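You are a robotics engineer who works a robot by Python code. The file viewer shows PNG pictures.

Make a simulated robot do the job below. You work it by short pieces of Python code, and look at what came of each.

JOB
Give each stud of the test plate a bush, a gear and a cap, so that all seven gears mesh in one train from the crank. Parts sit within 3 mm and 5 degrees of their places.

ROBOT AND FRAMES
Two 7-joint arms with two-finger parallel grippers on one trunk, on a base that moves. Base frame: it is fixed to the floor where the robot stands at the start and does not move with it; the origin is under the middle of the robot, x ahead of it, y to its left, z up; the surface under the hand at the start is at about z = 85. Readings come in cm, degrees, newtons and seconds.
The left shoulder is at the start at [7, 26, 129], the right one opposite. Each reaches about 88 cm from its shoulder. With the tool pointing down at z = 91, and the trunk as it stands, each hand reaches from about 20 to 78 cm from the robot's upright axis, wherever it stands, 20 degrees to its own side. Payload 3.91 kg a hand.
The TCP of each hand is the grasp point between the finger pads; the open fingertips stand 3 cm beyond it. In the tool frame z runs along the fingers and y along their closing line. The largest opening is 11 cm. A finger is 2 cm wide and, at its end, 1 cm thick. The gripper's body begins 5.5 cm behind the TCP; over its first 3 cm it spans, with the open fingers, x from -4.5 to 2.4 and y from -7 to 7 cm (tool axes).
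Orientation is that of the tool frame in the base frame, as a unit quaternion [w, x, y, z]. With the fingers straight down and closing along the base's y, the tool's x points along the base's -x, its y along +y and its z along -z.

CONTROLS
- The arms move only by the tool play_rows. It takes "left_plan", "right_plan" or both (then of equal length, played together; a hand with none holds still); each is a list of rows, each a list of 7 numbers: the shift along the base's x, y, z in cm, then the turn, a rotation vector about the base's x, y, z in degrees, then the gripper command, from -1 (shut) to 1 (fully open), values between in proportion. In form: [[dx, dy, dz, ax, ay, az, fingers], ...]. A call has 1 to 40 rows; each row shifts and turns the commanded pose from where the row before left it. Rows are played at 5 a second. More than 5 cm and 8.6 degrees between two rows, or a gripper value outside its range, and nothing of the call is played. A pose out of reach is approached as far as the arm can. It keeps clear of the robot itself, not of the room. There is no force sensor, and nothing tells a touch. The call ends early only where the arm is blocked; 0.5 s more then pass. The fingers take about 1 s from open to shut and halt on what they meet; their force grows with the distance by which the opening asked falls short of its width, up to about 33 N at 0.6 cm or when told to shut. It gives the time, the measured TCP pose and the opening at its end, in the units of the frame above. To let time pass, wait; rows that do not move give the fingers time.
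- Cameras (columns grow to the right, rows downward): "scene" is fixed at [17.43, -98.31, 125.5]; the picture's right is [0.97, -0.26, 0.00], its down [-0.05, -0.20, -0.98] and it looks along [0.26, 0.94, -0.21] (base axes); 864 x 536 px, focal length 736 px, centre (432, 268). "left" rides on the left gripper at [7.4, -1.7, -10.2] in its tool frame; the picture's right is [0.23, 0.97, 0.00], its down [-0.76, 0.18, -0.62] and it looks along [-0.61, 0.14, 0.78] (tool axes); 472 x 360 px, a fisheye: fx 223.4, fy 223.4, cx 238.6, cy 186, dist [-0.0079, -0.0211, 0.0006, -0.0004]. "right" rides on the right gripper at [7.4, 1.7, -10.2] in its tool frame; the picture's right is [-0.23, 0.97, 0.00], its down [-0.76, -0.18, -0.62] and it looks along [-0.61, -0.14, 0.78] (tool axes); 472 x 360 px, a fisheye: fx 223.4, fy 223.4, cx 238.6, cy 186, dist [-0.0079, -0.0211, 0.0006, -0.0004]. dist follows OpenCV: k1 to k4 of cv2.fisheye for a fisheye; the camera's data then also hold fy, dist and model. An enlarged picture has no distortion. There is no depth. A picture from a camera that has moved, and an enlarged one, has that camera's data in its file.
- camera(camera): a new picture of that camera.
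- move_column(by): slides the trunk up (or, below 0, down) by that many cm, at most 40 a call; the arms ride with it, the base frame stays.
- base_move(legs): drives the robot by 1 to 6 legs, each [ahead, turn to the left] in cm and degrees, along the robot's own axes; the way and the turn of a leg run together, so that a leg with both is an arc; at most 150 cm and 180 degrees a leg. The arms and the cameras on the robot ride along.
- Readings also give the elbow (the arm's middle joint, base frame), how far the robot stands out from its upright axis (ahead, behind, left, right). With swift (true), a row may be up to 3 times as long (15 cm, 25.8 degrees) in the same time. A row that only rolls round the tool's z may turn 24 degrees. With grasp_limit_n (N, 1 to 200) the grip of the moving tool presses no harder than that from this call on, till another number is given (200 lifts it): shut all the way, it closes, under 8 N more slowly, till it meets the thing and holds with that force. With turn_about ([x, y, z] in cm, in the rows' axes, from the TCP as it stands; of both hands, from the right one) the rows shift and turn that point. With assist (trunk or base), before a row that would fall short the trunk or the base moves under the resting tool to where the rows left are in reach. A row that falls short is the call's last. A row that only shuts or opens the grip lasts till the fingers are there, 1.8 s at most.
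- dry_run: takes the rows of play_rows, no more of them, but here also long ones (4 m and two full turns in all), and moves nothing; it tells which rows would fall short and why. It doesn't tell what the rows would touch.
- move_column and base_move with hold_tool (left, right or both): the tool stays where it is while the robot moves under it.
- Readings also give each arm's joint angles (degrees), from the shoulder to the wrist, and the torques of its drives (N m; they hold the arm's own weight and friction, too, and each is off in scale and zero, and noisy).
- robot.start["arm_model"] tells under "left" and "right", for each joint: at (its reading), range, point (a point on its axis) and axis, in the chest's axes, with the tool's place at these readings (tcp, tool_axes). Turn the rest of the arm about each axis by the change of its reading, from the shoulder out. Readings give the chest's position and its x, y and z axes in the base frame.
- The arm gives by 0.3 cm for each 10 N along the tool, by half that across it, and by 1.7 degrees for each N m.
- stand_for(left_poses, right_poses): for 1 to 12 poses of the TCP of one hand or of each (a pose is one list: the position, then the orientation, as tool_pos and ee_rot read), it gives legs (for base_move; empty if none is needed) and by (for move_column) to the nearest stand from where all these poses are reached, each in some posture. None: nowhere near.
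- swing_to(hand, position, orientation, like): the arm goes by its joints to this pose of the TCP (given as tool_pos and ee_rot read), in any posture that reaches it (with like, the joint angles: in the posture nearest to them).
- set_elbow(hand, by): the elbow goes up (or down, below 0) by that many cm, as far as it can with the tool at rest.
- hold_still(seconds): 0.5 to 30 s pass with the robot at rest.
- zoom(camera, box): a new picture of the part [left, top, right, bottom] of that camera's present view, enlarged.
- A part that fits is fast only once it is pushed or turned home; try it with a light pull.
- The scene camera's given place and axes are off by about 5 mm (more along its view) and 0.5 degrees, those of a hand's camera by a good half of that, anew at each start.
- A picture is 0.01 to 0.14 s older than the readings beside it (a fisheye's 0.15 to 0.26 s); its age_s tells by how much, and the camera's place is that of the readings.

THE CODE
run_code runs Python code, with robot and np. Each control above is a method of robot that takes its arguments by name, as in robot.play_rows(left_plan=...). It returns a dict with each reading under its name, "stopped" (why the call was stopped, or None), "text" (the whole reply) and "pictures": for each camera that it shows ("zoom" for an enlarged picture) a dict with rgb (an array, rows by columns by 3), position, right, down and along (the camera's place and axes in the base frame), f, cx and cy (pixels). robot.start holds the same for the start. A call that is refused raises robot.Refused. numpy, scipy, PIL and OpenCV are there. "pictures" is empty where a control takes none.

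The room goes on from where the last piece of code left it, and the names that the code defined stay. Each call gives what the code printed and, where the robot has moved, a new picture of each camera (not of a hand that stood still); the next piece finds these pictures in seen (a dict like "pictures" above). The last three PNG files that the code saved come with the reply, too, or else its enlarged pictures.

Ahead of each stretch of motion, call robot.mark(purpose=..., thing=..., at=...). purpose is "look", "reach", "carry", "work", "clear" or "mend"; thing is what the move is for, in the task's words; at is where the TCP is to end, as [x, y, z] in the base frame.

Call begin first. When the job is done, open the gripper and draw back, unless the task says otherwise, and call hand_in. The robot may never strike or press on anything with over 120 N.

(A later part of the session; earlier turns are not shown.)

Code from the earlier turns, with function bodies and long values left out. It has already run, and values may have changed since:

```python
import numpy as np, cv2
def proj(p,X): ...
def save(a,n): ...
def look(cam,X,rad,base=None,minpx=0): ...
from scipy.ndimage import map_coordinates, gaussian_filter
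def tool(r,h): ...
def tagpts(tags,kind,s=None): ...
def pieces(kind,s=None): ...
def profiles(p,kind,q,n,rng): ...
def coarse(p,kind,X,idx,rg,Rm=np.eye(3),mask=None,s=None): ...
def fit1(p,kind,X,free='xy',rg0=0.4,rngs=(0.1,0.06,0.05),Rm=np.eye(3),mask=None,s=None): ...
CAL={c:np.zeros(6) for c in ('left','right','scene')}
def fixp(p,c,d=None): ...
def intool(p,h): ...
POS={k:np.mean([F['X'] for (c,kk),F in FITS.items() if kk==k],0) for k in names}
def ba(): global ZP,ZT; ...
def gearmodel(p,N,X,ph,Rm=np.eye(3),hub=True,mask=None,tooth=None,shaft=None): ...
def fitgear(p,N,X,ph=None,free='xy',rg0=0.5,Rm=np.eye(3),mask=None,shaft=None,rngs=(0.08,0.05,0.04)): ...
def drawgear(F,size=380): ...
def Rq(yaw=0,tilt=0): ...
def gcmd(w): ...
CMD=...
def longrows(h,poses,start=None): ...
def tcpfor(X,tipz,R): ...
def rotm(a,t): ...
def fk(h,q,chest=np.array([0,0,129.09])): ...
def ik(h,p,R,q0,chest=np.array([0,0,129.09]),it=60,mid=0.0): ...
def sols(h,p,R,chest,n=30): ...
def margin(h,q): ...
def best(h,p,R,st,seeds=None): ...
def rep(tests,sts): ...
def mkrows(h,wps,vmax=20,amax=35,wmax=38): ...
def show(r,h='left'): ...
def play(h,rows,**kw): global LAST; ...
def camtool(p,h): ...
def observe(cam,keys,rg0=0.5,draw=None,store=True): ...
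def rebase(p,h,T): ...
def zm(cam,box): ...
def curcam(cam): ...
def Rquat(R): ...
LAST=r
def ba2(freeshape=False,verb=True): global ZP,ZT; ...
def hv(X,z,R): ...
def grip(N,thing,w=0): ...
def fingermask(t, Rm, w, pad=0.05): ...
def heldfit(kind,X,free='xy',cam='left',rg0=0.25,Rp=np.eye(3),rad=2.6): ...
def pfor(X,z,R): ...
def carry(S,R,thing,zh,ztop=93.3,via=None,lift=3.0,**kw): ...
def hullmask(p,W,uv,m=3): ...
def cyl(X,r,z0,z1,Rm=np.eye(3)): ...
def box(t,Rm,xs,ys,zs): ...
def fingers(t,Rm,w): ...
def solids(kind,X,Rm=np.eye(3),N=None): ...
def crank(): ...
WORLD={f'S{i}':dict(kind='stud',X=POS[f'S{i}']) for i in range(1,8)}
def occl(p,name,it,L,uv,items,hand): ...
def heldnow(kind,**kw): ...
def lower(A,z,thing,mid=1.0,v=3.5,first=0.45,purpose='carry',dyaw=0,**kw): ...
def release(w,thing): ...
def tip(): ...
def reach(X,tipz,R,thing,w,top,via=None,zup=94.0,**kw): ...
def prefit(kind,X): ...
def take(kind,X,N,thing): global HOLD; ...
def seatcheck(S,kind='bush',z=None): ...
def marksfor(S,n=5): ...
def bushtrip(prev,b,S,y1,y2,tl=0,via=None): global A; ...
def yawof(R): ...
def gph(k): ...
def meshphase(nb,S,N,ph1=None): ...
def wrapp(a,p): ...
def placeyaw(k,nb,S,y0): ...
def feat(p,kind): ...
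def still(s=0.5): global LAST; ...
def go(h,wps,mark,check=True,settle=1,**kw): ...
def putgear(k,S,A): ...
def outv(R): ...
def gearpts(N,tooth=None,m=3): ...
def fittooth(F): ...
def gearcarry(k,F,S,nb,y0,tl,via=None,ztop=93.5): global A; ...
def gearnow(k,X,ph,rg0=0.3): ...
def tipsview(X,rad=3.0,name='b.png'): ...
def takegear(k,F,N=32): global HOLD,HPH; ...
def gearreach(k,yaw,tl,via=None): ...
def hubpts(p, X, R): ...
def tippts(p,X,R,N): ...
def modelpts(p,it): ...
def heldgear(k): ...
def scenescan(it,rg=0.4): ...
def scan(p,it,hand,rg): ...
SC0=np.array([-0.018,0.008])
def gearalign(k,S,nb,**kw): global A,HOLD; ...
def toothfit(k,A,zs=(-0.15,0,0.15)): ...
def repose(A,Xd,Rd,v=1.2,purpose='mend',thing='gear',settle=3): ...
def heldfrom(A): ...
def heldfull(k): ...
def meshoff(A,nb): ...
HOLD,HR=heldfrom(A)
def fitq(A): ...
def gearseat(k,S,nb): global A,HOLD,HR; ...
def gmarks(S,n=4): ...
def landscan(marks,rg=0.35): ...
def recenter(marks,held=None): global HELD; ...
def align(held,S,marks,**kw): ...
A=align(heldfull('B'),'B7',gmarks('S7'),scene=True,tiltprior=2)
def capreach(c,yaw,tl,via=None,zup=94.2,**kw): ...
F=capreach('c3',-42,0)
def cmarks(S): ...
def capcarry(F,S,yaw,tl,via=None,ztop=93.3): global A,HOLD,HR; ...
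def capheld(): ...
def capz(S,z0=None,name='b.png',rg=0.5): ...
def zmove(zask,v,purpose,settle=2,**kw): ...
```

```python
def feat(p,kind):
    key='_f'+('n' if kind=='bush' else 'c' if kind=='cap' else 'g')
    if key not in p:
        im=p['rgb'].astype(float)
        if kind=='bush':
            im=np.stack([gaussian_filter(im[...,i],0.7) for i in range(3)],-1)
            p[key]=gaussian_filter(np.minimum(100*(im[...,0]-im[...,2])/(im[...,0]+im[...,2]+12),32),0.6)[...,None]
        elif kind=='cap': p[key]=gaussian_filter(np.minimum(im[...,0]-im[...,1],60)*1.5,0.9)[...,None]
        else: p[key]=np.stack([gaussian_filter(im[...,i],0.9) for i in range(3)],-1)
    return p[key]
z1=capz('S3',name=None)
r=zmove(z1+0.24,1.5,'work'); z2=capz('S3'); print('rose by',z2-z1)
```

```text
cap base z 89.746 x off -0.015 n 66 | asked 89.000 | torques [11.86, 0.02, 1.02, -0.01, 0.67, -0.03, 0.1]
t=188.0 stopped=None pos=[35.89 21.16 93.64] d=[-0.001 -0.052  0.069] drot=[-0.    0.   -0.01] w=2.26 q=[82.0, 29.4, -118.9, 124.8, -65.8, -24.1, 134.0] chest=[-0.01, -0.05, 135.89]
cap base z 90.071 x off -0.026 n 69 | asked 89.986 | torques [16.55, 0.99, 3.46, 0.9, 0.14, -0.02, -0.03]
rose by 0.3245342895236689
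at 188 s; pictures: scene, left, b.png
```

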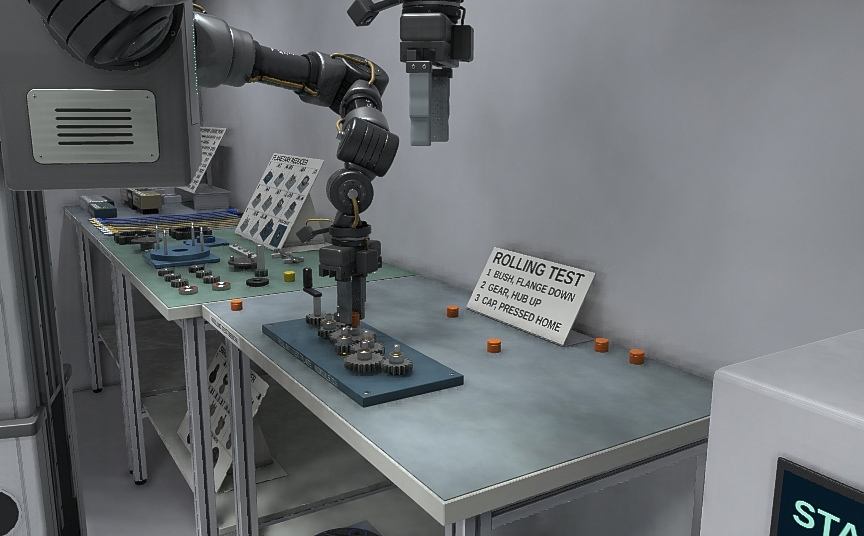

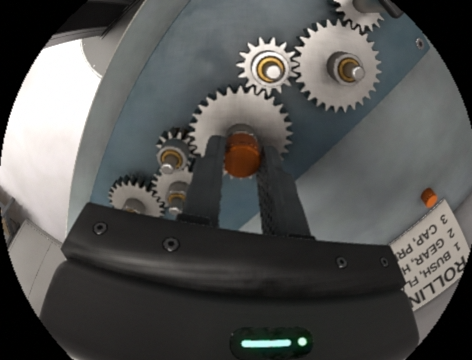

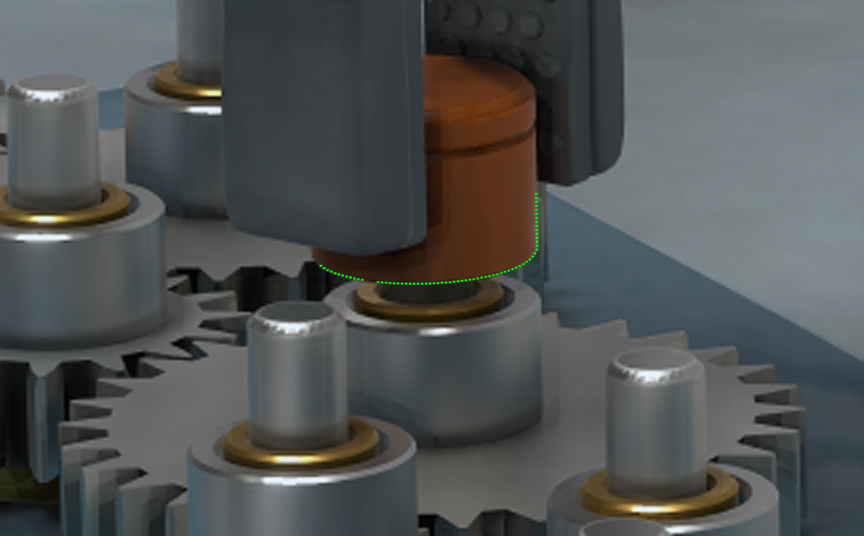

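```python
r=zmove(91.3,3,'mend')
A=align(capheld(),'S3',cmarks('S3'),tiltprior=1.0); HOLD,HR=heldfrom(A)
for c_ in ('c4','c2'):
    qs=fixp(look('scene',POS[c_]+[0,0,1],2.6),CAL['scene']+np.r_[SC0,0,0,0,0]); F=fit1(qs,'cap',POS[c_],free='xz',rg0=0.3,mask=lambda L,o:L[:,2]<1); print(c_,F['X']-POS[c_])
```

```text
t=189.0 stopped=None pos=[35.96 21.18 94.88] d=[ 0.069 -0.032 -0.004] drot=[-0.    0.   -0.01] w=2.26 q=[83.6, 29.5, -118.4, 126.4, -66.9, -22.8, 135.6] chest=[0.04, -0.04, 135.89]
G3 camera shift [-0.049  0.026] 92
G4 camera shift [-0.022  0.055] 27
G2 camera shift [-0.031 -0.009] 62
G5 camera shift [-0.05   0.002] 27
S4 camera shift [ 0.01  -0.039] 108
S2 camera shift [-0.022 -0.001] 95
recentred by [-0.026  0.001]
scan shift [ 0.003 -0.01   0.061] misfit [ 0.009  0.015 -0.016  0.009]
lH:130/0.04mm lG3:93/0.03mm lG4:28/0.05mm lG2:63/0.04mm lG5:27/0.03mm lS4:95/0.07mm lS2:73/0.09mm sH:51/0.05mm sS3:48/0.12mm
cam d [ 0.026  0.015 -0.042 -0.072  0.047  0.025] scene [ 0.011 -0.001]
held err [0.062 0.029] z 91.297 lean [-0.198 -0.014] sd [0.007 0.008 0.009 0.429 0.344 0.01 ] in tool [ 0.072 -0.018  3.541]
 phase G3 -22.58; phase G4 4.6; phase G2 -79.27; phase G5 -11.66;
c4 [-0.021  0.    -0.004]
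c2 [-0.016  0.    -0.001]
at 189 s; pictures: scene, left, a.png
```

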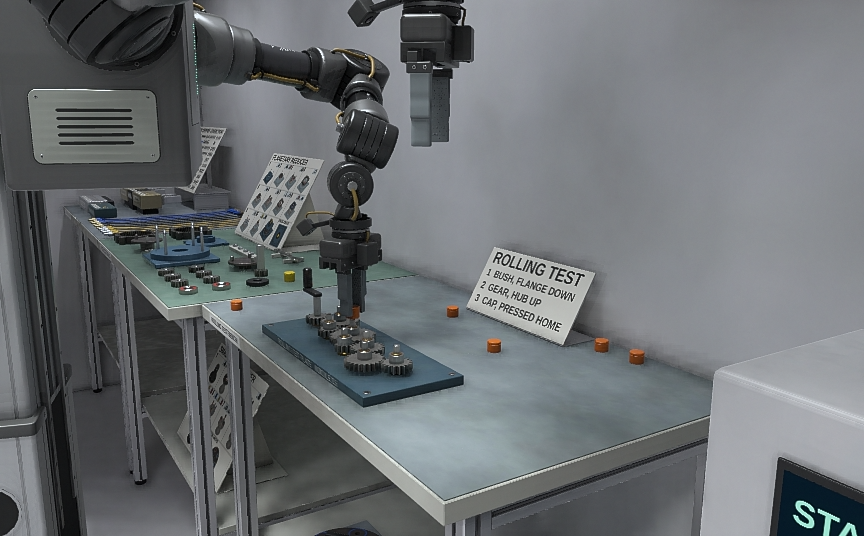

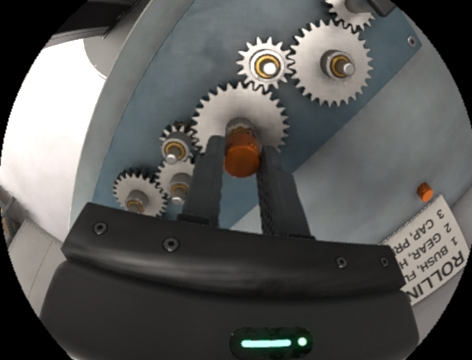

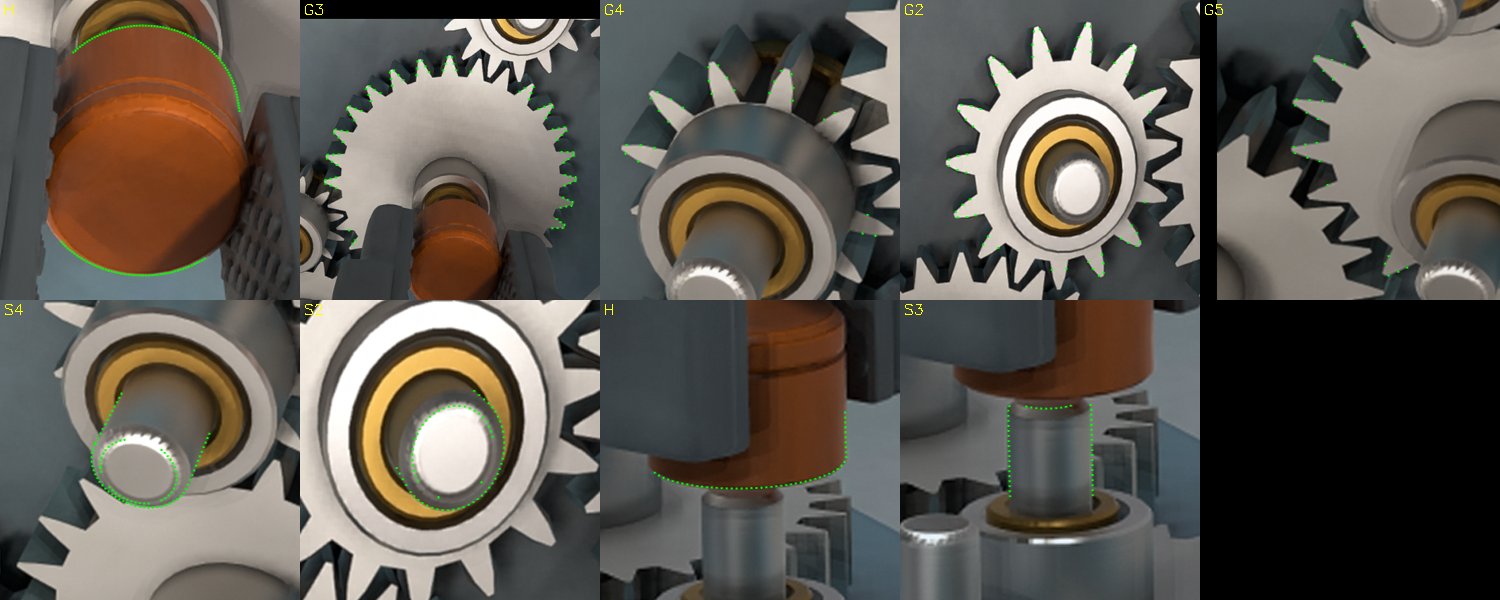

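```python
r=lower(A,89.9,'cap',mid=0.3,v=2,first=0.2,settle=1); z=capz('S3',name=None)
for za in (89.6,89.3,88.9,88.5):
    r=zmove(za,1.5,'work',settle=1); z=capz('S3',z0=min(z,89.85),rg=0.3)
    if r['stopped']: break
```

```text
t=190.2 stopped=None pos=[35.86 21.15 93.55] d=[ 0.03  -0.032  0.062] drot=[-0.    0.   -0.01] w=2.26 q=[81.6, 29.4, -118.7, 124.6, -65.9, -24.3, 133.8] chest=[0.04, -0.04, 135.89]
cap base z 89.890 x off -0.014 n 76 | asked 89.947 | torques [16.24, 0.67, 3.31, 1.41, 0.12, 0.03, 0.03]
t=190.8 stopped=None pos=[35.84 21.15 93.5 ] d=[ 0.01  -0.032  0.359] drot=[-0.09 -0.21 -0.01] w=2.26 q=[81.5, 29.4, -118.7, 124.5, -65.9, -24.6, 133.8] chest=[0.0, -0.07, 135.9]
cap base z 89.839 x off -0.031 n 73 | asked 89.600 | torques [15.12, 0.5, 1.91, 1.31, 0.17, 0.35, 0.01]
t=191.5 stopped=None pos=[35.86 21.03 93.36] d=[ 0.03  -0.152  0.519] drot=[ 0.06 -0.15 -0.05] w=2.26 q=[81.3, 29.4, -118.7, 124.2, -65.9, -24.5, 133.5] chest=[-0.05, -0.06, 135.91]
cap base z 89.745 x off -0.015 n 66 | asked 89.300 | torques [13.59, 0.71, 1.98, 0.72, 0.62, 0.07, 0.01]
t=192.3 stopped=None pos=[35.9  21.08 93.27] d=[ 0.07  -0.102  0.829] drot=[ 0.06 -0.15 -0.05] w=2.3 q=[81.1, 29.4, -118.6, 123.9, -65.8, -24.6, 133.1] chest=[-0.2, -0.03, 136.02]
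cap base z 89.747 x off -0.014 n 55 | asked 88.900 | torques [10.93, 0.52, 1.1, -0.43, 0.82, 0.02, -0.06]
t=192.9 stopped=None pos=[35.83 21.08 92.95] d=[ 0.    -0.102  0.909] drot=[-0.04 -0.36 -0.01] w=2.29 q=[80.7, 29.5, -118.7, 123.6, -65.6, -25.1, 132.7] chest=[-0.2, -0.03, 136.01]
cap base z 89.745 x off -0.016 n 30 | asked 88.500 | torques [9.64, -0.29, 0.41, -0.47, 0.76, 0.2, 0.03]
at 193 s; pictures: scene, left, b.png
```

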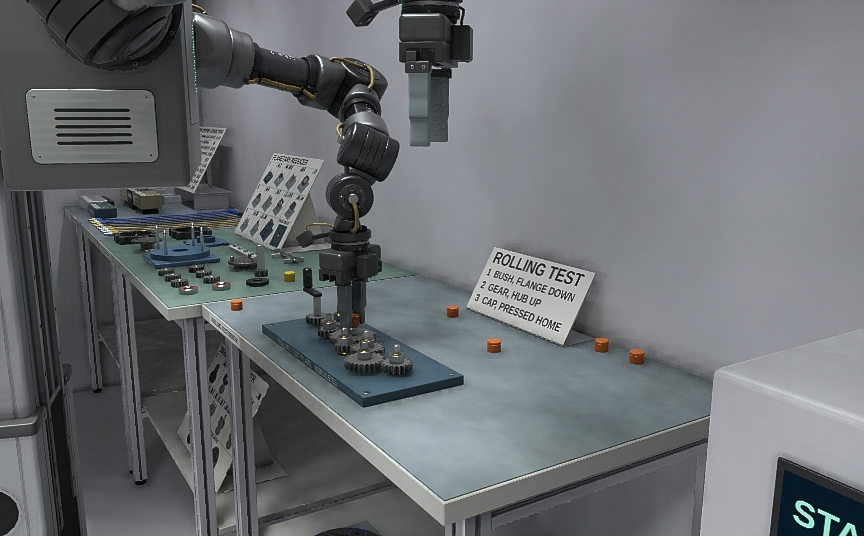

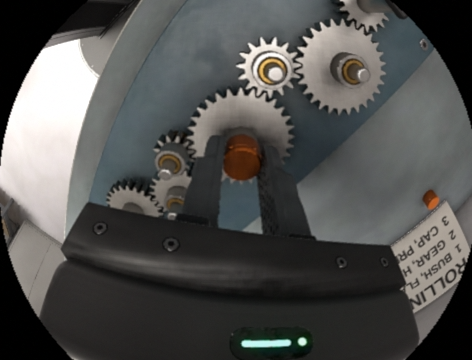

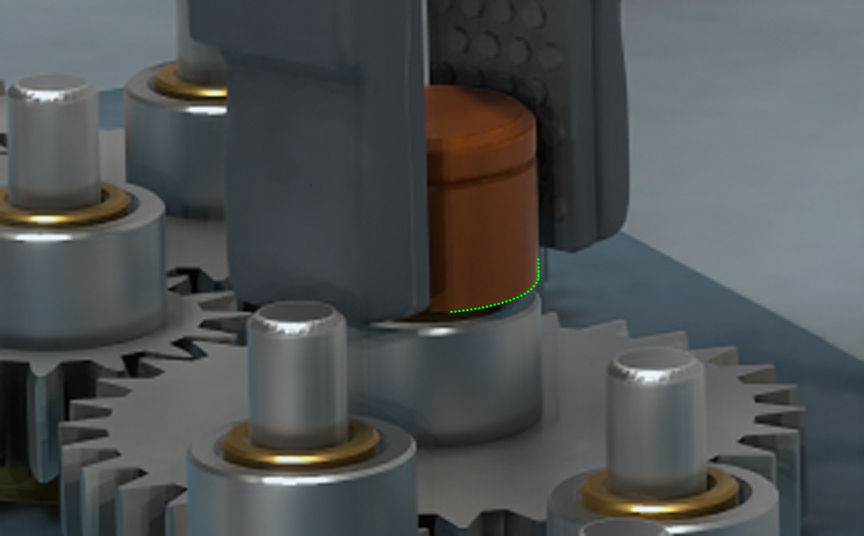

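```python
def rel(dz,v,purpose,settle=2,pre=0,**kw):
    c=CMD['left']; wps=[dict(p=c['p']+[0,0,dz],v=v)]; rows=[[0,0,0,0,0,0,c['g']]]*pre+mkrows('left',wps); rows+=[[0,0,0,0,0,0,c['g']]]*settle
    robot.mark(purpose=purpose,thing='cap',at=[float(a) for a in wps[0]['p']]); return play('left',rows,**kw)
r=rel(0.72,2,'work',settle=0); z1=capz('S3',z0=89.75,rg=0.3,name=None)
r=rel(0.6,1.2,'work',pre=2,grasp_limit_n=3); z2=capz('S3',z0=89.8,rg=0.5); print('rose by',z2-z1)
```

```text
t=193.7 stopped=None pos=[35.83 21.08 92.95] d=[ 0.    -0.102  0.189] drot=[-0.04 -0.36 -0.01] w=2.28 q=[80.7, 29.5, -118.6, 123.7, -65.7, -25.0, 132.9] chest=[-0.12, -0.11, 135.9]
cap base z 89.748 x off -0.013 n 30 | asked 89.220 | torques [15.79, 0.31, 2.41, 1.4, 0.18, 0.34, 0.11]
t=195.2 stopped=None pos=[35.77 21.27 93.31] d=[-0.06   0.088 -0.051] drot=[-0.24 -0.27  0.1 ] w=2.37 q=[81.0, 29.5, -118.4, 124.3, -66.0, -24.7, 133.5] chest=[0.02, 0.03, 135.94]
cap base z 89.750 x off -0.014 n 64 | asked 89.820 | torques [18.21, 0.95, 3.65, 1.91, -0.15, -0.18, 0.08]
rose by 0.0015460724204530152
at 195 s; pictures: scene, left, b.png
```

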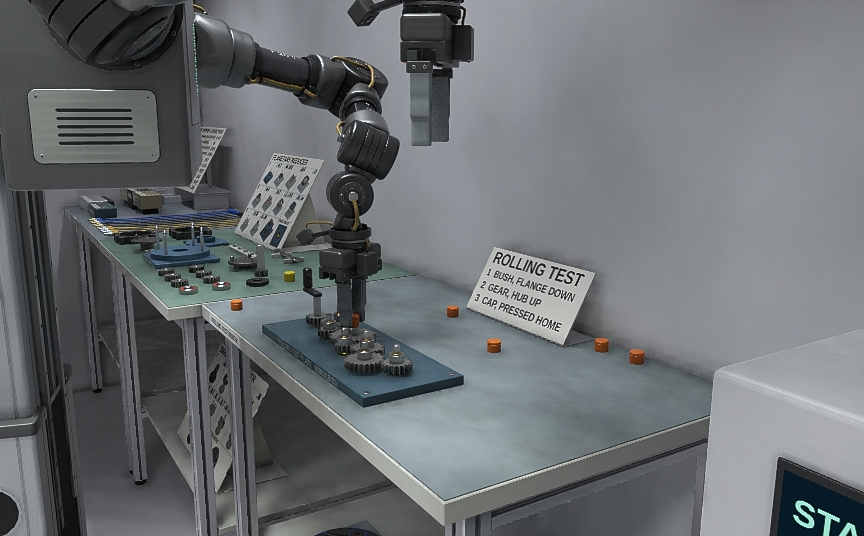

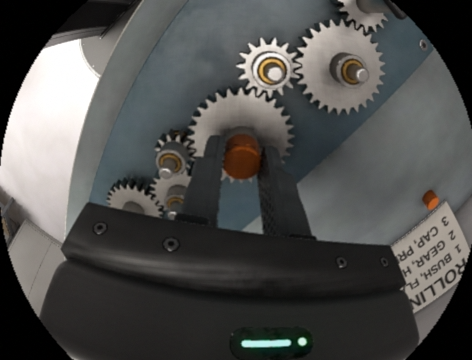

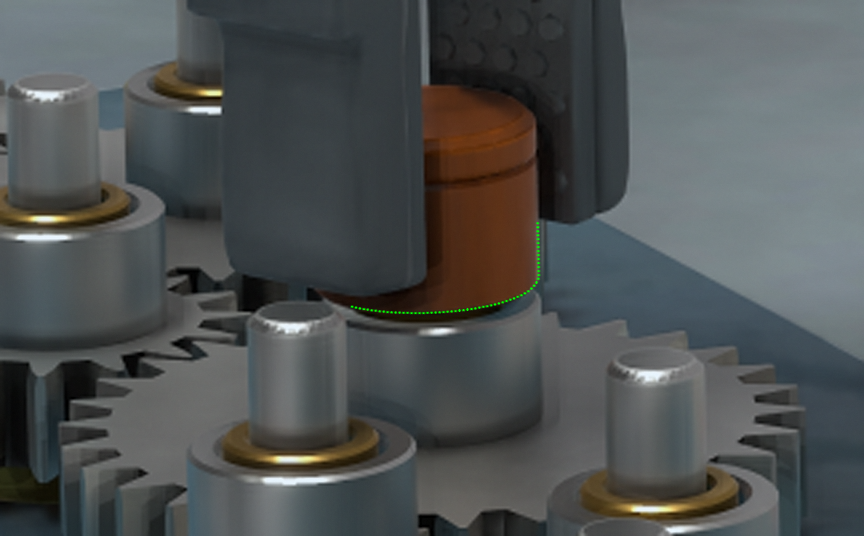

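```python
ZC=89.745
def capdone(S):
    release(3.9,'cap'); WORLD['C'+S[1]]=dict(kind='cap',X=np.r_[POS[S][:2],ZC])
def cappress(S,zp=89.05,zn=89.55):
    c=CMD['left']; e=A['err']+np.radians(A['tilt'])*0.3; z0=A['z']; p=c['p']+np.r_[-e,0]
    # set on, press, ease off
    robot.mark(purpose='work',thing='cap',at=[float(a) for a in p+[0,0,zp-z0]])
    rows=mkrows('left',[dict(p=p+[0,0,-0.3],v=1.5),dict(p=p+[0,0,90.1-z0],v=2.5),dict(p=p+[0,0,zp-z0],v=1.6)])
    g=rows[-1][6]; rows+=[[0,0,0,0,0,0,g]]*2
    r=play('left',rows)
    z1=capz(S,z0=ZC+0.05,rg=0.6)
    if r['stopped'] or abs(z1-ZC)>0.05: print('NOT HOME'); return False
    r=rel(zn-zp,2,'work',settle=0)
    r=rel(0.65,1.3,'work',pre=2,settle=1,grasp_limit_n=3); z2=capz(S,z0=ZC+0.1,rg=0.5); print('rose by',round(z2-z1,3))
    return abs(z2-z1)<0.03
capdone('S3')
F=capreach('c1',-15,0)
if F: capcarry(F,'S2',-45,0)
```

```text
t=195.8 stopped=None pos=[35.88 21.17 93.4 ] d=[ 0.05  -0.012  0.039] drot=[-0.14 -0.31 -0.05] w=3.85 q=[81.2, 29.5, -118.4, 124.4, -66.1, -24.6, 133.6] chest=[0.01, -0.0, 135.95]
t=199.5 stopped=None pos=[42.04 51.65 88.67] d=[-0.069  0.051  0.114] drot=[ 0.23 -0.03 -0.4 ] w=3.85 q=[77.7, 62.8, -119.6, 89.7, -49.6, -5.5, 101.2] chest=[-0.02, 0.03, 136.38]
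before grip: in tool [-0.033  0.058  3.665] moved [-0.02   0.113] res 1.27
t=200.3 stopped=None pos=[42.06 51.66 88.62] d=[-0.049  0.061  0.064] drot=[ 0.23 -0.03 -0.4 ] w=2.3 q=[77.6, 62.7, -119.6, 89.5, -49.5, -5.5, 101.1] chest=[-0.02, 0.03, 136.38]
HOLD [-0.053  0.02   3.614] res 0.95
t=203.4 stopped=None pos=[32.41 25.7  95.15] d=[-0.004 -0.026 -0.014] drot=[-0.    0.    0.08] w=2.3 q=[82.8, 37.0, -120.8, 133.7, -67.1, -28.0, 137.6] chest=[0.04, -0.05, 136.05]
G2 camera shift [-0.034 -0.115] 42
G1 camera shift [-0.051 -0.085] 121
G3 camera shift [-0.045 -0.095] 34
G4 camera shift [-0.04  -0.072] 27
S1 camera shift [ 0.009 -0.108] 106
C3 camera shift [-0.016 -0.132] 76
S4 camera shift [-0.068 -0.071] 90
K camera shift [ 0.003 -0.06 ] 58
recentred by [-0.037 -0.09 ]
scan shift [-0.085  0.064  0.131] misfit [ 0.002  0.003 -0.004  0.002]
lH:134/0.05mm lG2:43/0.02mm lG1:121/0.05mm lG3:32/0.03mm lG4:27/0.05mm lS1:96/0.09mm lC3:79/0.06mm lS4:83/0.10mm lK:60/0.03mm sH:37/0.03mm sS2:83/0.15mm
cam d [-0.004 -0.036  0.011  0.075 -0.055 -0.044] scene [0.008 0.009]
held err [-0.141 -0.082] z 91.692 lean [-0.605 -0.581] sd [0.007 0.009 0.009 0.438 0.375 0.01 ] in tool [ 0.062 -0.014  3.471]
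 phase G2 -79.31; phase G1 -6.83; phase G3 -22.62; phase G4 4.53; phase K 16.64;
at 203 s; pictures: scene, left, c.png, a.png
```

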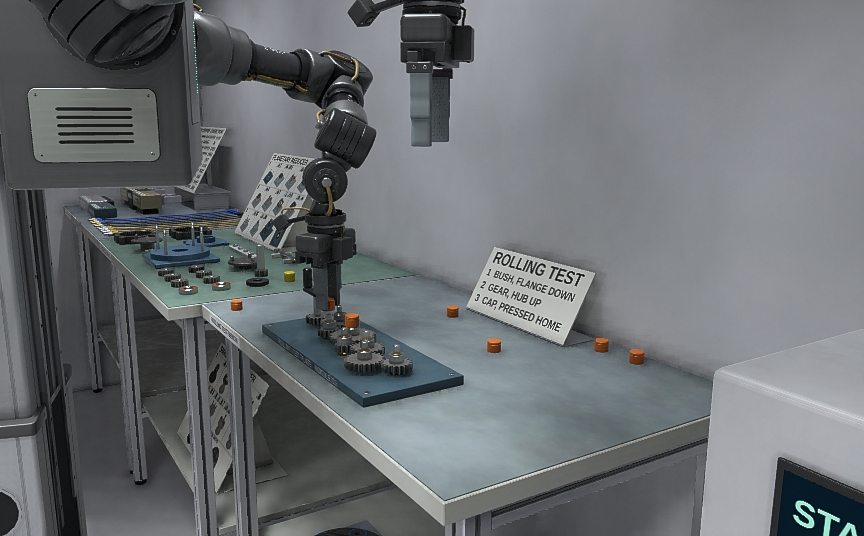

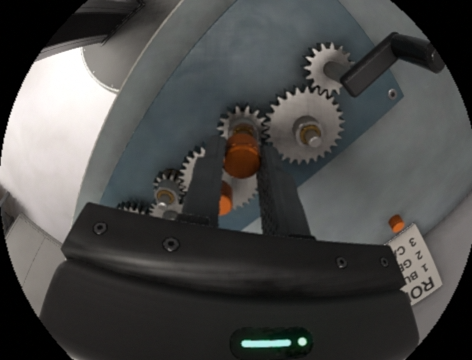

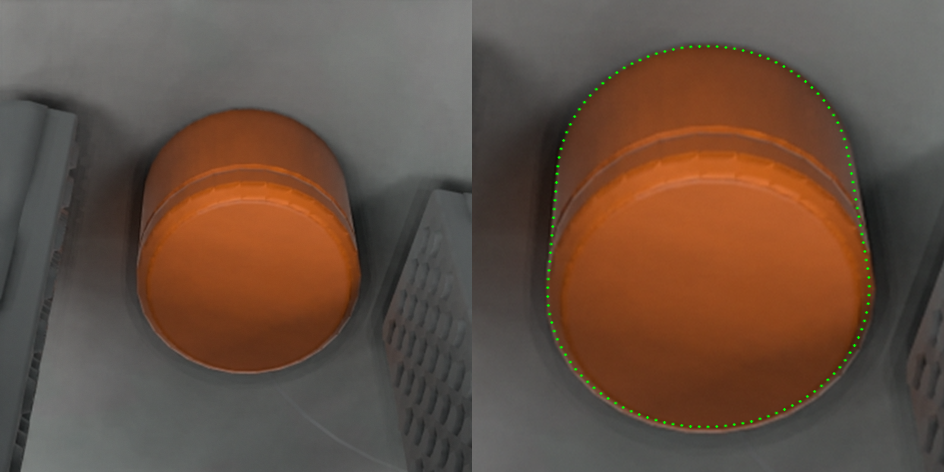

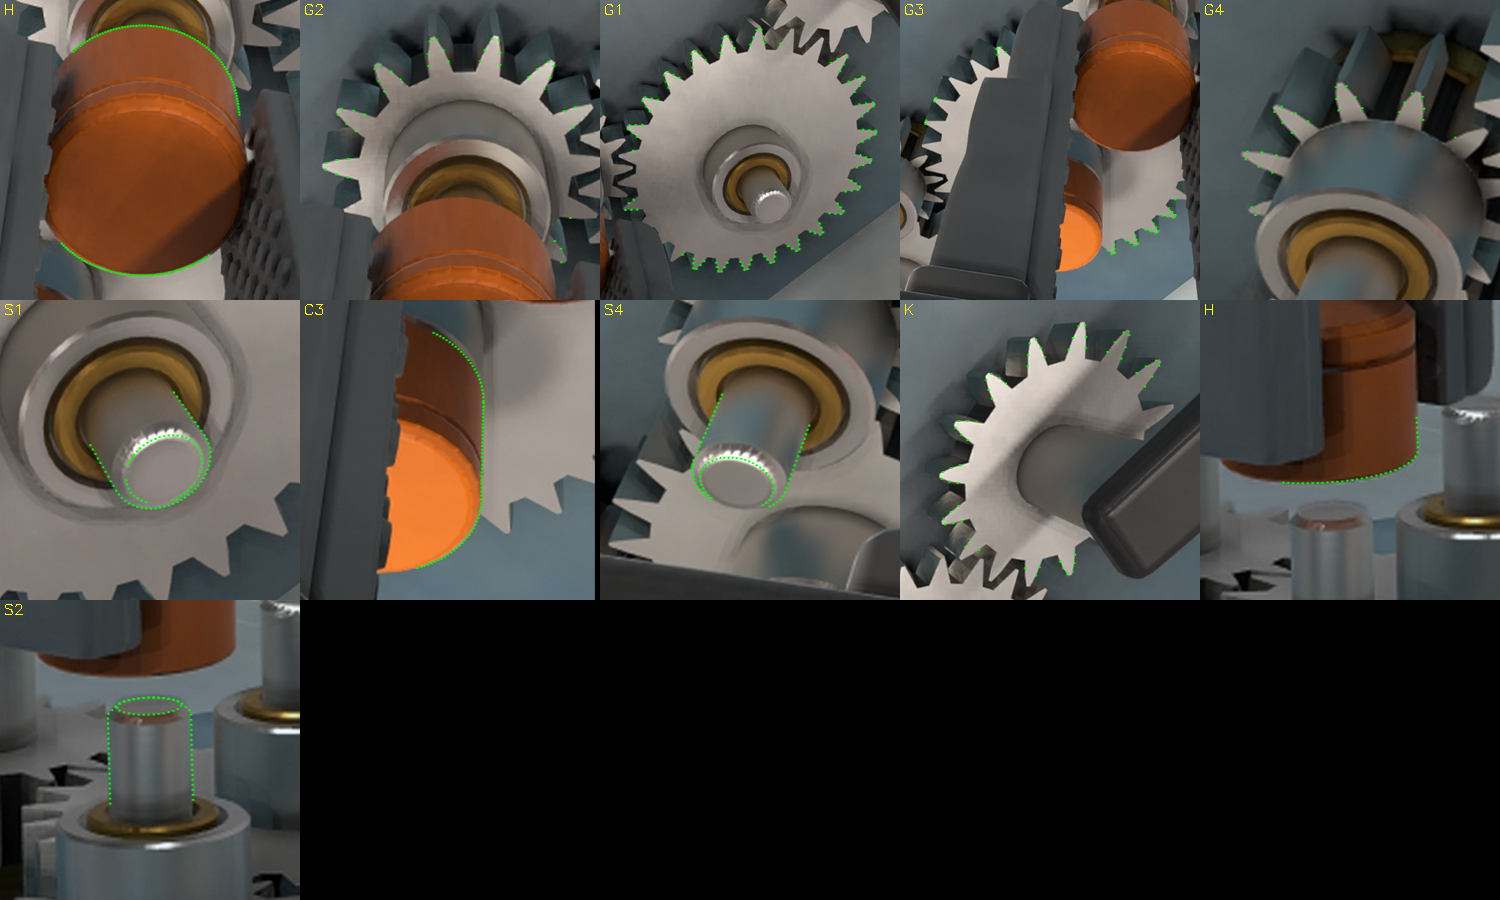

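```python
ok=cappress('S2'); print(ok)
```

```text
t=205.6 stopped=None pos=[32.5  25.66 93.21] d=[-0.058 -0.151  0.687] drot=[-0.04 -0.11  0.08] w=2.3 q=[79.8, 37.5, -120.7, 130.2, -65.3, -29.6, 133.4] chest=[-0.09, -0.05, 136.01]
cap base z 89.742 x off -0.012 n 50 | asked 89.052 | torques [11.2, 1.13, 0.54, -0.49, 0.14, -0.16, 0.0]
t=206.2 stopped=None pos=[32.51 25.66 93.22] d=[-0.048 -0.151  0.197] drot=[-0.    0.    0.08] w=2.3 q=[79.8, 37.5, -120.7, 130.4, -65.5, -29.6, 133.8] chest=[0.02, -0.05, 135.99]
t=207.5 stopped=None pos=[32.4  25.71 93.55] d=[-0.158 -0.101 -0.123] drot=[-0.26 -0.02  0.08] w=2.39 q=[80.2, 37.8, -120.5, 131.0, -65.7, -29.2, 134.1] chest=[0.04, -0.03, 136.02]
cap base z 89.741 x off -0.013 n 81 | asked 90.202 | torques [16.79, 2.57, 3.0, 2.17, -0.21, -0.14, 0.06]
rose by -0.002
True
at 208 s; pictures: scene, left, b.png
```

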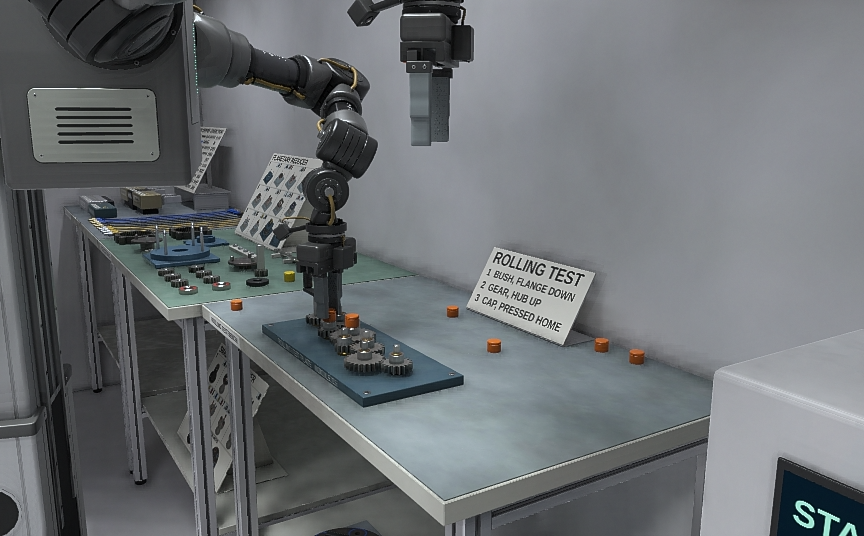

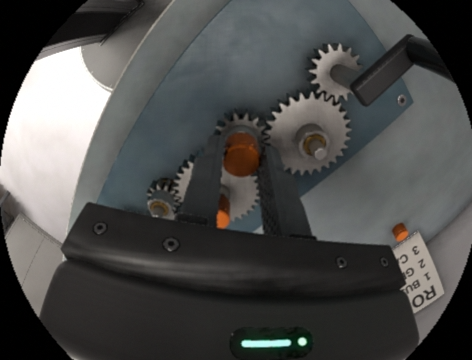

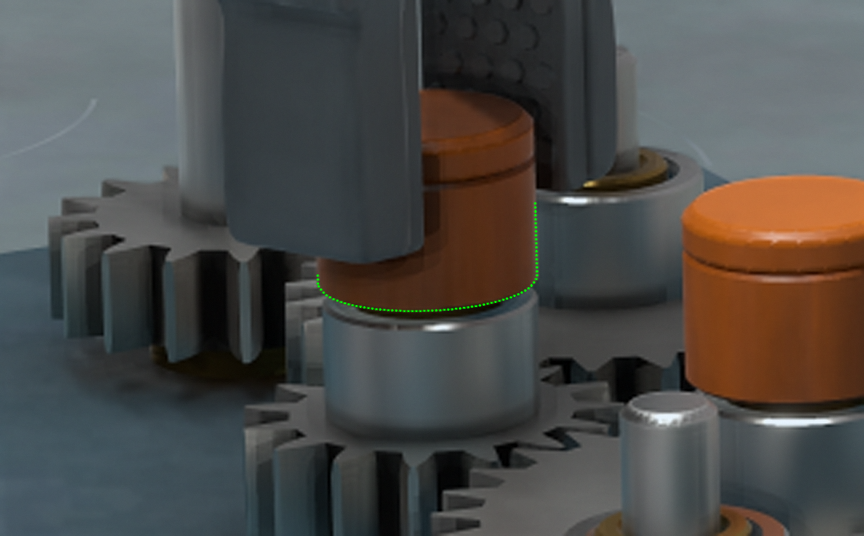

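```python
capdone('S2')
F=capreach('c7',0,0,via=[39.5,42.5,94])
if F: capcarry(F,'S1',-35,0,via=[40,44,93.3])
```

```text
t=208.1 stopped=None pos=[32.57 25.82 93.69] d=[0.012 0.009 0.017] drot=[-0.21  0.09  0.23] w=3.89 q=[80.4, 38.0, -120.4, 130.9, -65.7, -28.8, 133.8] chest=[0.06, -0.03, 136.03]
t=212.2 stopped=None pos=[16.94 55.16 88.58] d=[-0.024  0.061  0.024] drot=[-0.  0. -0.] w=3.89 q=[65.1, 93.7, -126.5, 115.8, -30.8, -20.9, 99.5] chest=[0.01, -0.0, 136.1]
before grip: in tool [-0.054 -0.007  3.574] moved [0.03  0.054] res 0.88
t=213.0 stopped=None pos=[16.99 55.21 88.56] d=[0.026 0.111 0.004] drot=[-0.   -0.11 -0.  ] w=2.29 q=[65.2, 93.7, -126.5, 115.7, -30.8, -20.8, 99.5] chest=[0.02, -0.0, 136.1]
HOLD [-0.035 -0.     3.554] res 0.71
t=216.5 stopped=None pos=[34.94 30.21 95.22] d=[ 0.007 -0.129  0.116] drot=[-0.07 -0.22 -0.28] w=2.29 q=[80.1, 48.0, -113.4, 128.5, -69.1, -24.1, 132.2] chest=[-0.04, -0.0, 136.07]
G1 camera shift [-0.026  0.168] 81
G2 camera shift [0.011 0.152] 50
G3 camera shift [-0.013  0.2  ] 61
G4 camera shift [0.005 0.241] 32
C2 camera shift [0.025 0.165] 190
C3 camera shift [0.018 0.2  ] 196
S4 camera shift [0.018 0.221] 103
K camera shift [0.05  0.175] 45
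recentred by [0.014 0.187]
scan shift [-0.024  0.021  0.06 ] misfit [ 0.004  0.01  -0.01   0.006]
lH:132/0.05mm lG1:80/0.05mm lG2:50/0.03mm lG3:64/0.02mm lG4:32/0.03mm lC2:240/0.10mm lC3:222/0.09mm lS4:101/0.07mm lK:45/0.04mm sH:51/0.04mm sS1:81/0.11mm
cam d [ 0.054 -0.079 -0.055  0.082  0.058 -0.042] scene [0.005 0.01 ]
held err [ 0.037 -0.002] z 91.689 lean [-0.35  -0.492] sd [0.008 0.011 0.009 0.453 0.328 0.01 ] in tool [ 0.001 -0.013  3.465]
 phase G1 -6.89; phase G2 -79.35; phase G3 -22.68; phase G4 4.33; phase K 16.64;
at 217 s; pictures: scene, left, c.png, a.png
```

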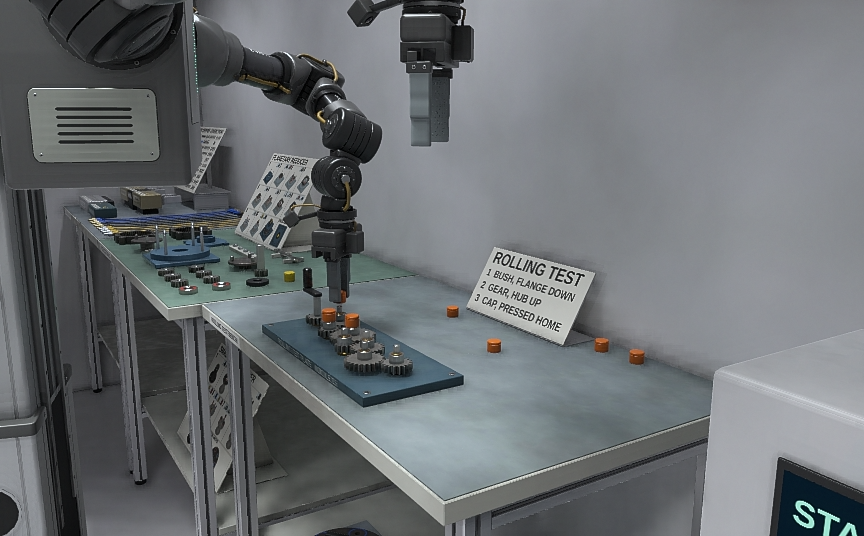

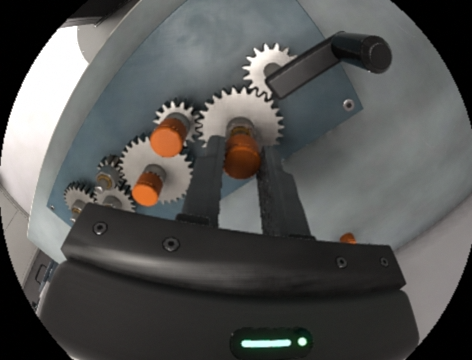

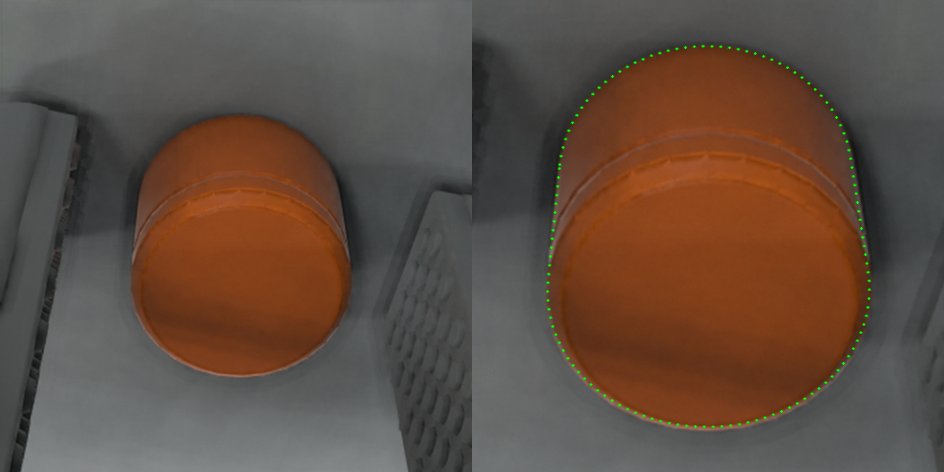

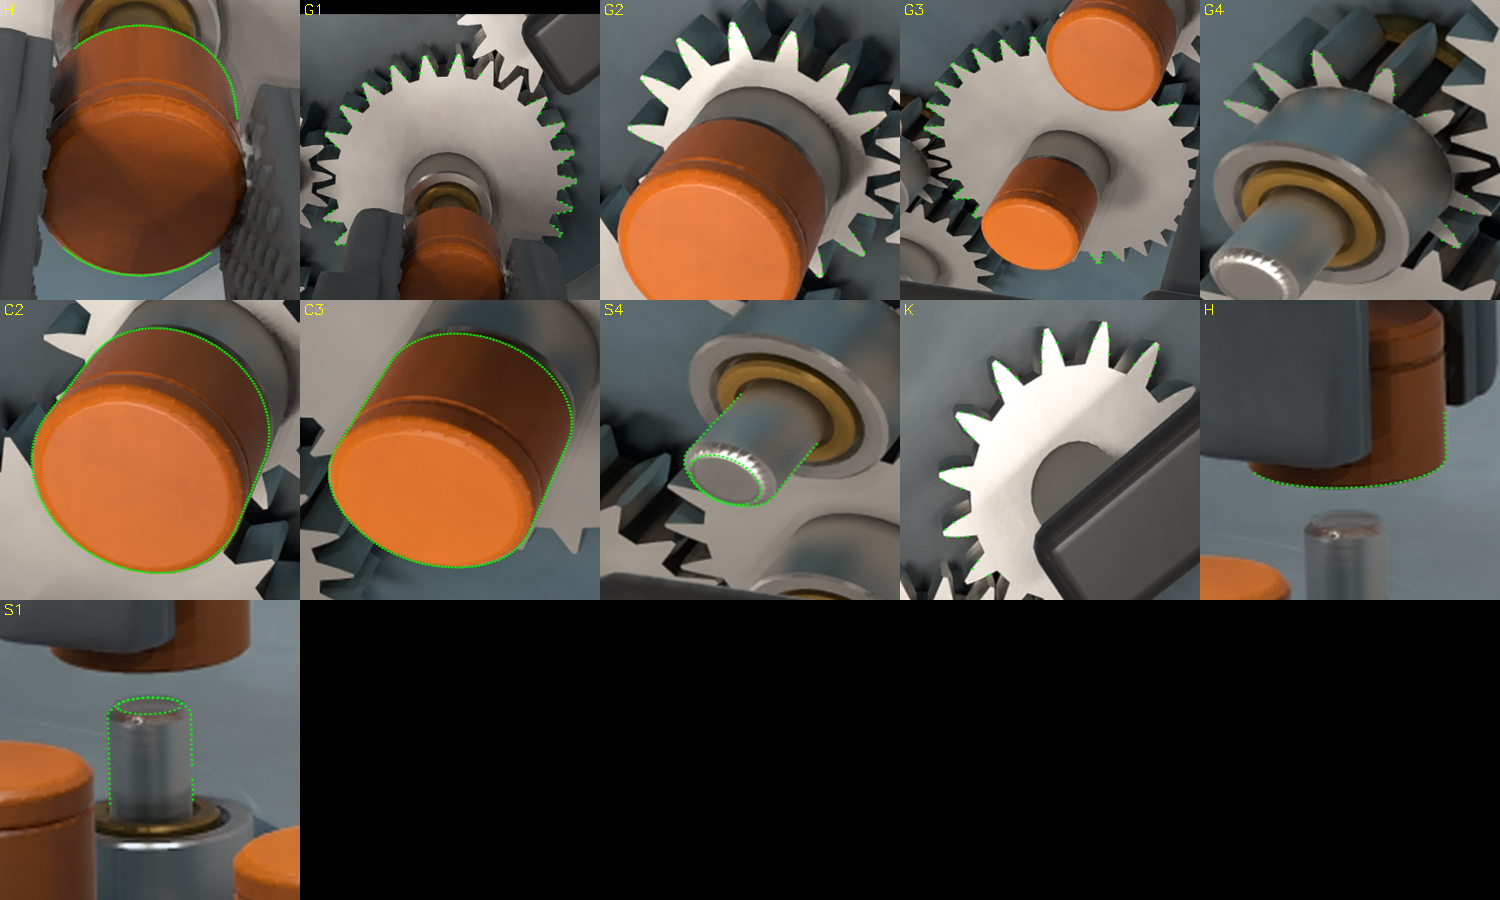

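```python
ok=cappress('S1'); print(ok)
if ok:
    capdone('S1')
    F=capreach('c2',-12,0)
    if F: capcarry(F,'S4',-50,0)
```

```text
t=218.6 stopped=None pos=[34.9  30.23 93.19] d=[ 0.002 -0.114  0.725] drot=[ 0.22 -0.43 -0.28] w=2.29 q=[77.0, 47.8, -113.4, 125.7, -67.0, -26.4, 129.0] chest=[-0.1, -0.18, 136.1]
cap base z 89.755 x off -0.007 n 39 | asked 89.000 | torques [9.15, 1.38, 0.27, 1.12, 0.57, 0.49, 0.08]
t=219.3 stopped=None pos=[34.9  30.23 93.19] d=[ 0.002 -0.114  0.225] drot=[ 0.15 -0.29 -0.38] w=2.29 q=[77.1, 47.7, -113.4, 125.9, -67.3, -26.4, 129.5] chest=[0.13, -0.06, 136.05]
t=220.6 stopped=None pos=[34.97 30.4  93.53] d=[ 0.072  0.056 -0.085] drot=[ 0.11 -0.03 -0.17] w=2.4 q=[77.3, 47.8, -113.3, 126.2, -67.7, -25.8, 130.0] chest=[0.17, -0.01, 136.06]
cap base z 89.754 x off -0.009 n 61 | asked 90.150 | torques [15.4, 2.23, 3.94, 2.61, 0.61, 0.15, -0.05]
rose by -0.001
True
t=221.4 stopped=None pos=[34.92 30.2  93.81] d=[ 0.022 -0.144  0.195] drot=[ 0.11 -0.03 -0.17] w=3.88 q=[77.6, 47.7, -113.2, 126.5, -67.9, -25.7, 130.3] chest=[0.14, -0.08, 136.07]
t=224.7 stopped=None pos=[58.99 38.85 88.53] d=[ 0.012  0.028 -0.026] drot=[ 0.14  0.22 -0.06] w=3.88 q=[75.8, 32.2, -111.6, 56.5, -59.2, 5.2, 106.0] chest=[-0.04, 0.01, 136.17]
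before grip: in tool [0.06  0.047 3.525] moved [-0.05   0.094] res 0.3
t=225.5 stopped=None pos=[58.99 38.87 88.51] d=[ 0.012  0.048 -0.046] drot=[ 0.14  0.22 -0.06] w=2.28 q=[75.8, 32.2, -111.6, 56.5, -59.2, 5.2, 106.0] chest=[-0.04, 0.02, 136.17]
HOLD [ 0.052 -0.025  3.505] res 0.47
t=229.0 stopped=None pos=[33.79 16.44 94.94] d=[-0.001  0.087 -0.115] drot=[-0.    0.    0.05] w=2.28 q=[83.6, 19.3, -119.5, 128.0, -67.9, -23.9, 145.6] chest=[0.02, -0.03, 136.04]
G4 camera shift [ 0.057 -0.07 ] 30
G3 camera shift [ 0.068 -0.061] 135
G6 camera shift [ 0.091 -0.185] 52
S5 camera shift [ 0.104 -0.188] 115
C3 camera shift [ 0.106 -0.096] 187
recentred by [ 0.091 -0.096]
scan shift [-0.067 -0.004 -0.005] misfit [-0.031 -0.047  0.052 -0.028]
lH:129/0.04mm lG4:31/0.04mm lG5:13/0.02mm lG3:141/0.04mm lG6:58/0.02mm lS5:111/0.13mm lC3:233/0.14mm sH:36/0.09mm sS4:69/0.05mm
cam d [-0.115  0.02   0.08   0.029 -0.187 -0.19 ] scene [ 0.028 -0.006]
held err [-0.01   0.026] z 91.547 lean [-0.607 -2.568] sd [0.009 0.009 0.009 0.518 0.499 0.01 ] in tool [ 0.084 -0.018  3.491]
 phase G4 4.39; phase G5 -11.67; phase G3 -22.73; phase G6 -26.53;
at 229 s; pictures: scene, left, b.png, c.png, a.png
```

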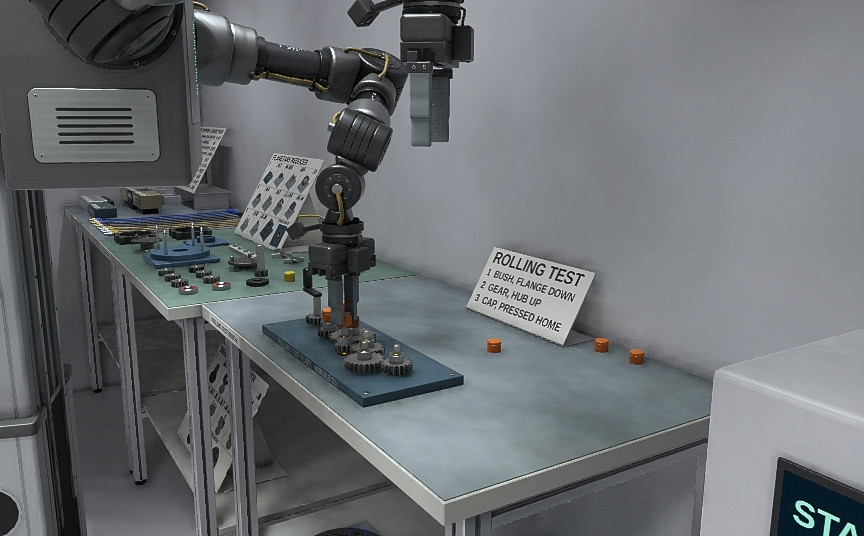

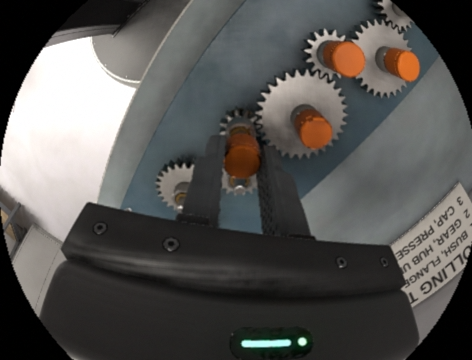

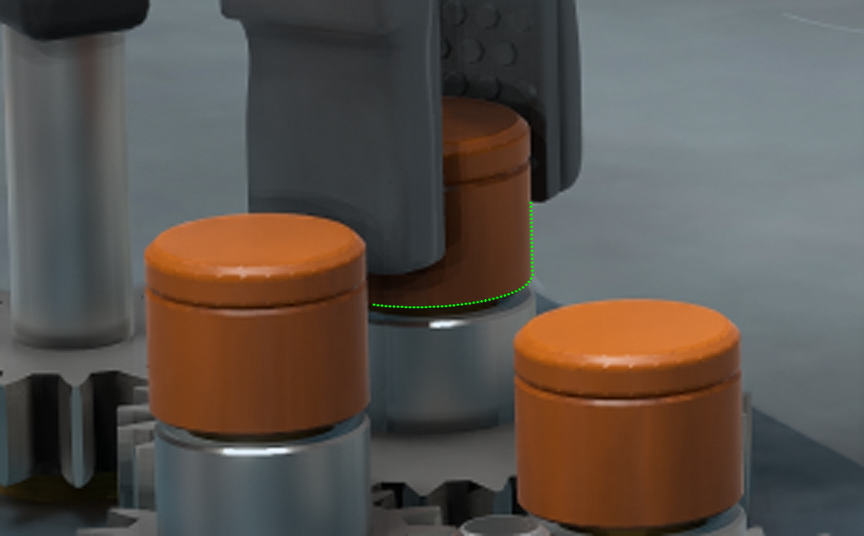

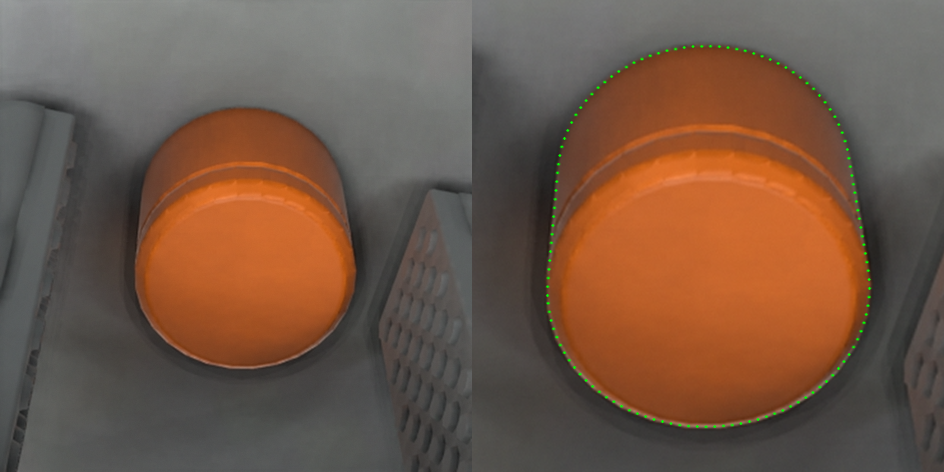

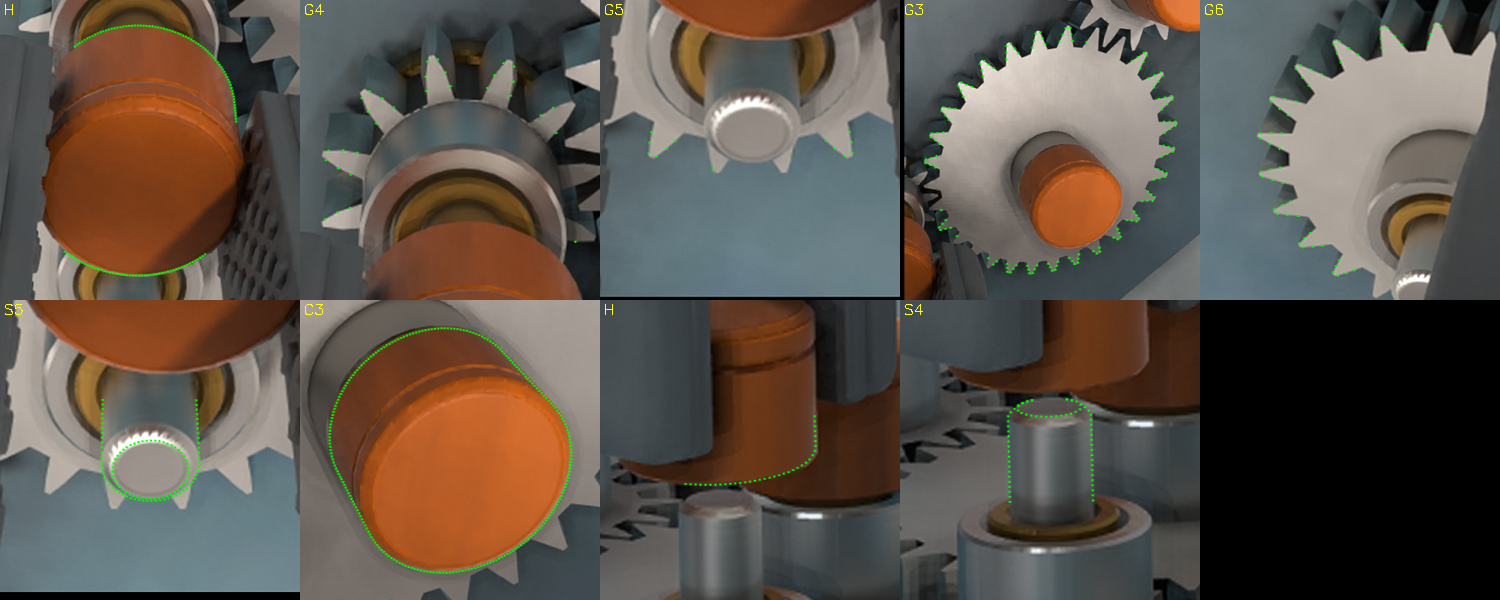

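```python
A=align(capheld(),'S4',cmarks('S4'),tiltprior=0.3,scene=False,zprior=0.05,draw=None)
```

```text
G4 camera shift [-0.054  0.032] 31
G3 camera shift [-0.026  0.038] 138
G6 camera shift [ 0.01  -0.083] 54
S5 camera shift [-0.037 -0.046] 115
C3 camera shift [0.024 0.005] 186
recentred by [-0.026  0.005]
scan shift [ 0.005 -0.03   0.002] misfit [0. 0.]
lH:129/0.03mm lG4:31/0.05mm lG5:13/0.03mm lG3:140/0.04mm lG6:56/0.01mm lS5:111/0.15mm lC3:234/0.07mm
cam d [-0.028  0.019  0.071 -0.022 -0.055 -0.181] scene [ 0. -0.]
held err [0.021 0.009] z 91.547 lean [ 0.011 -0.143] sd [0.014 0.01  0.025 0.286 0.295 0.01 ] in tool [ 0.076 -0.024  3.471]
 phase G4 4.48; phase G5 -11.55; phase G3 -22.71; phase G6 -26.49;
at 229 s; pictures: 1243_zoom.png, 1244_zoom.png, 1245_zoom.png
```

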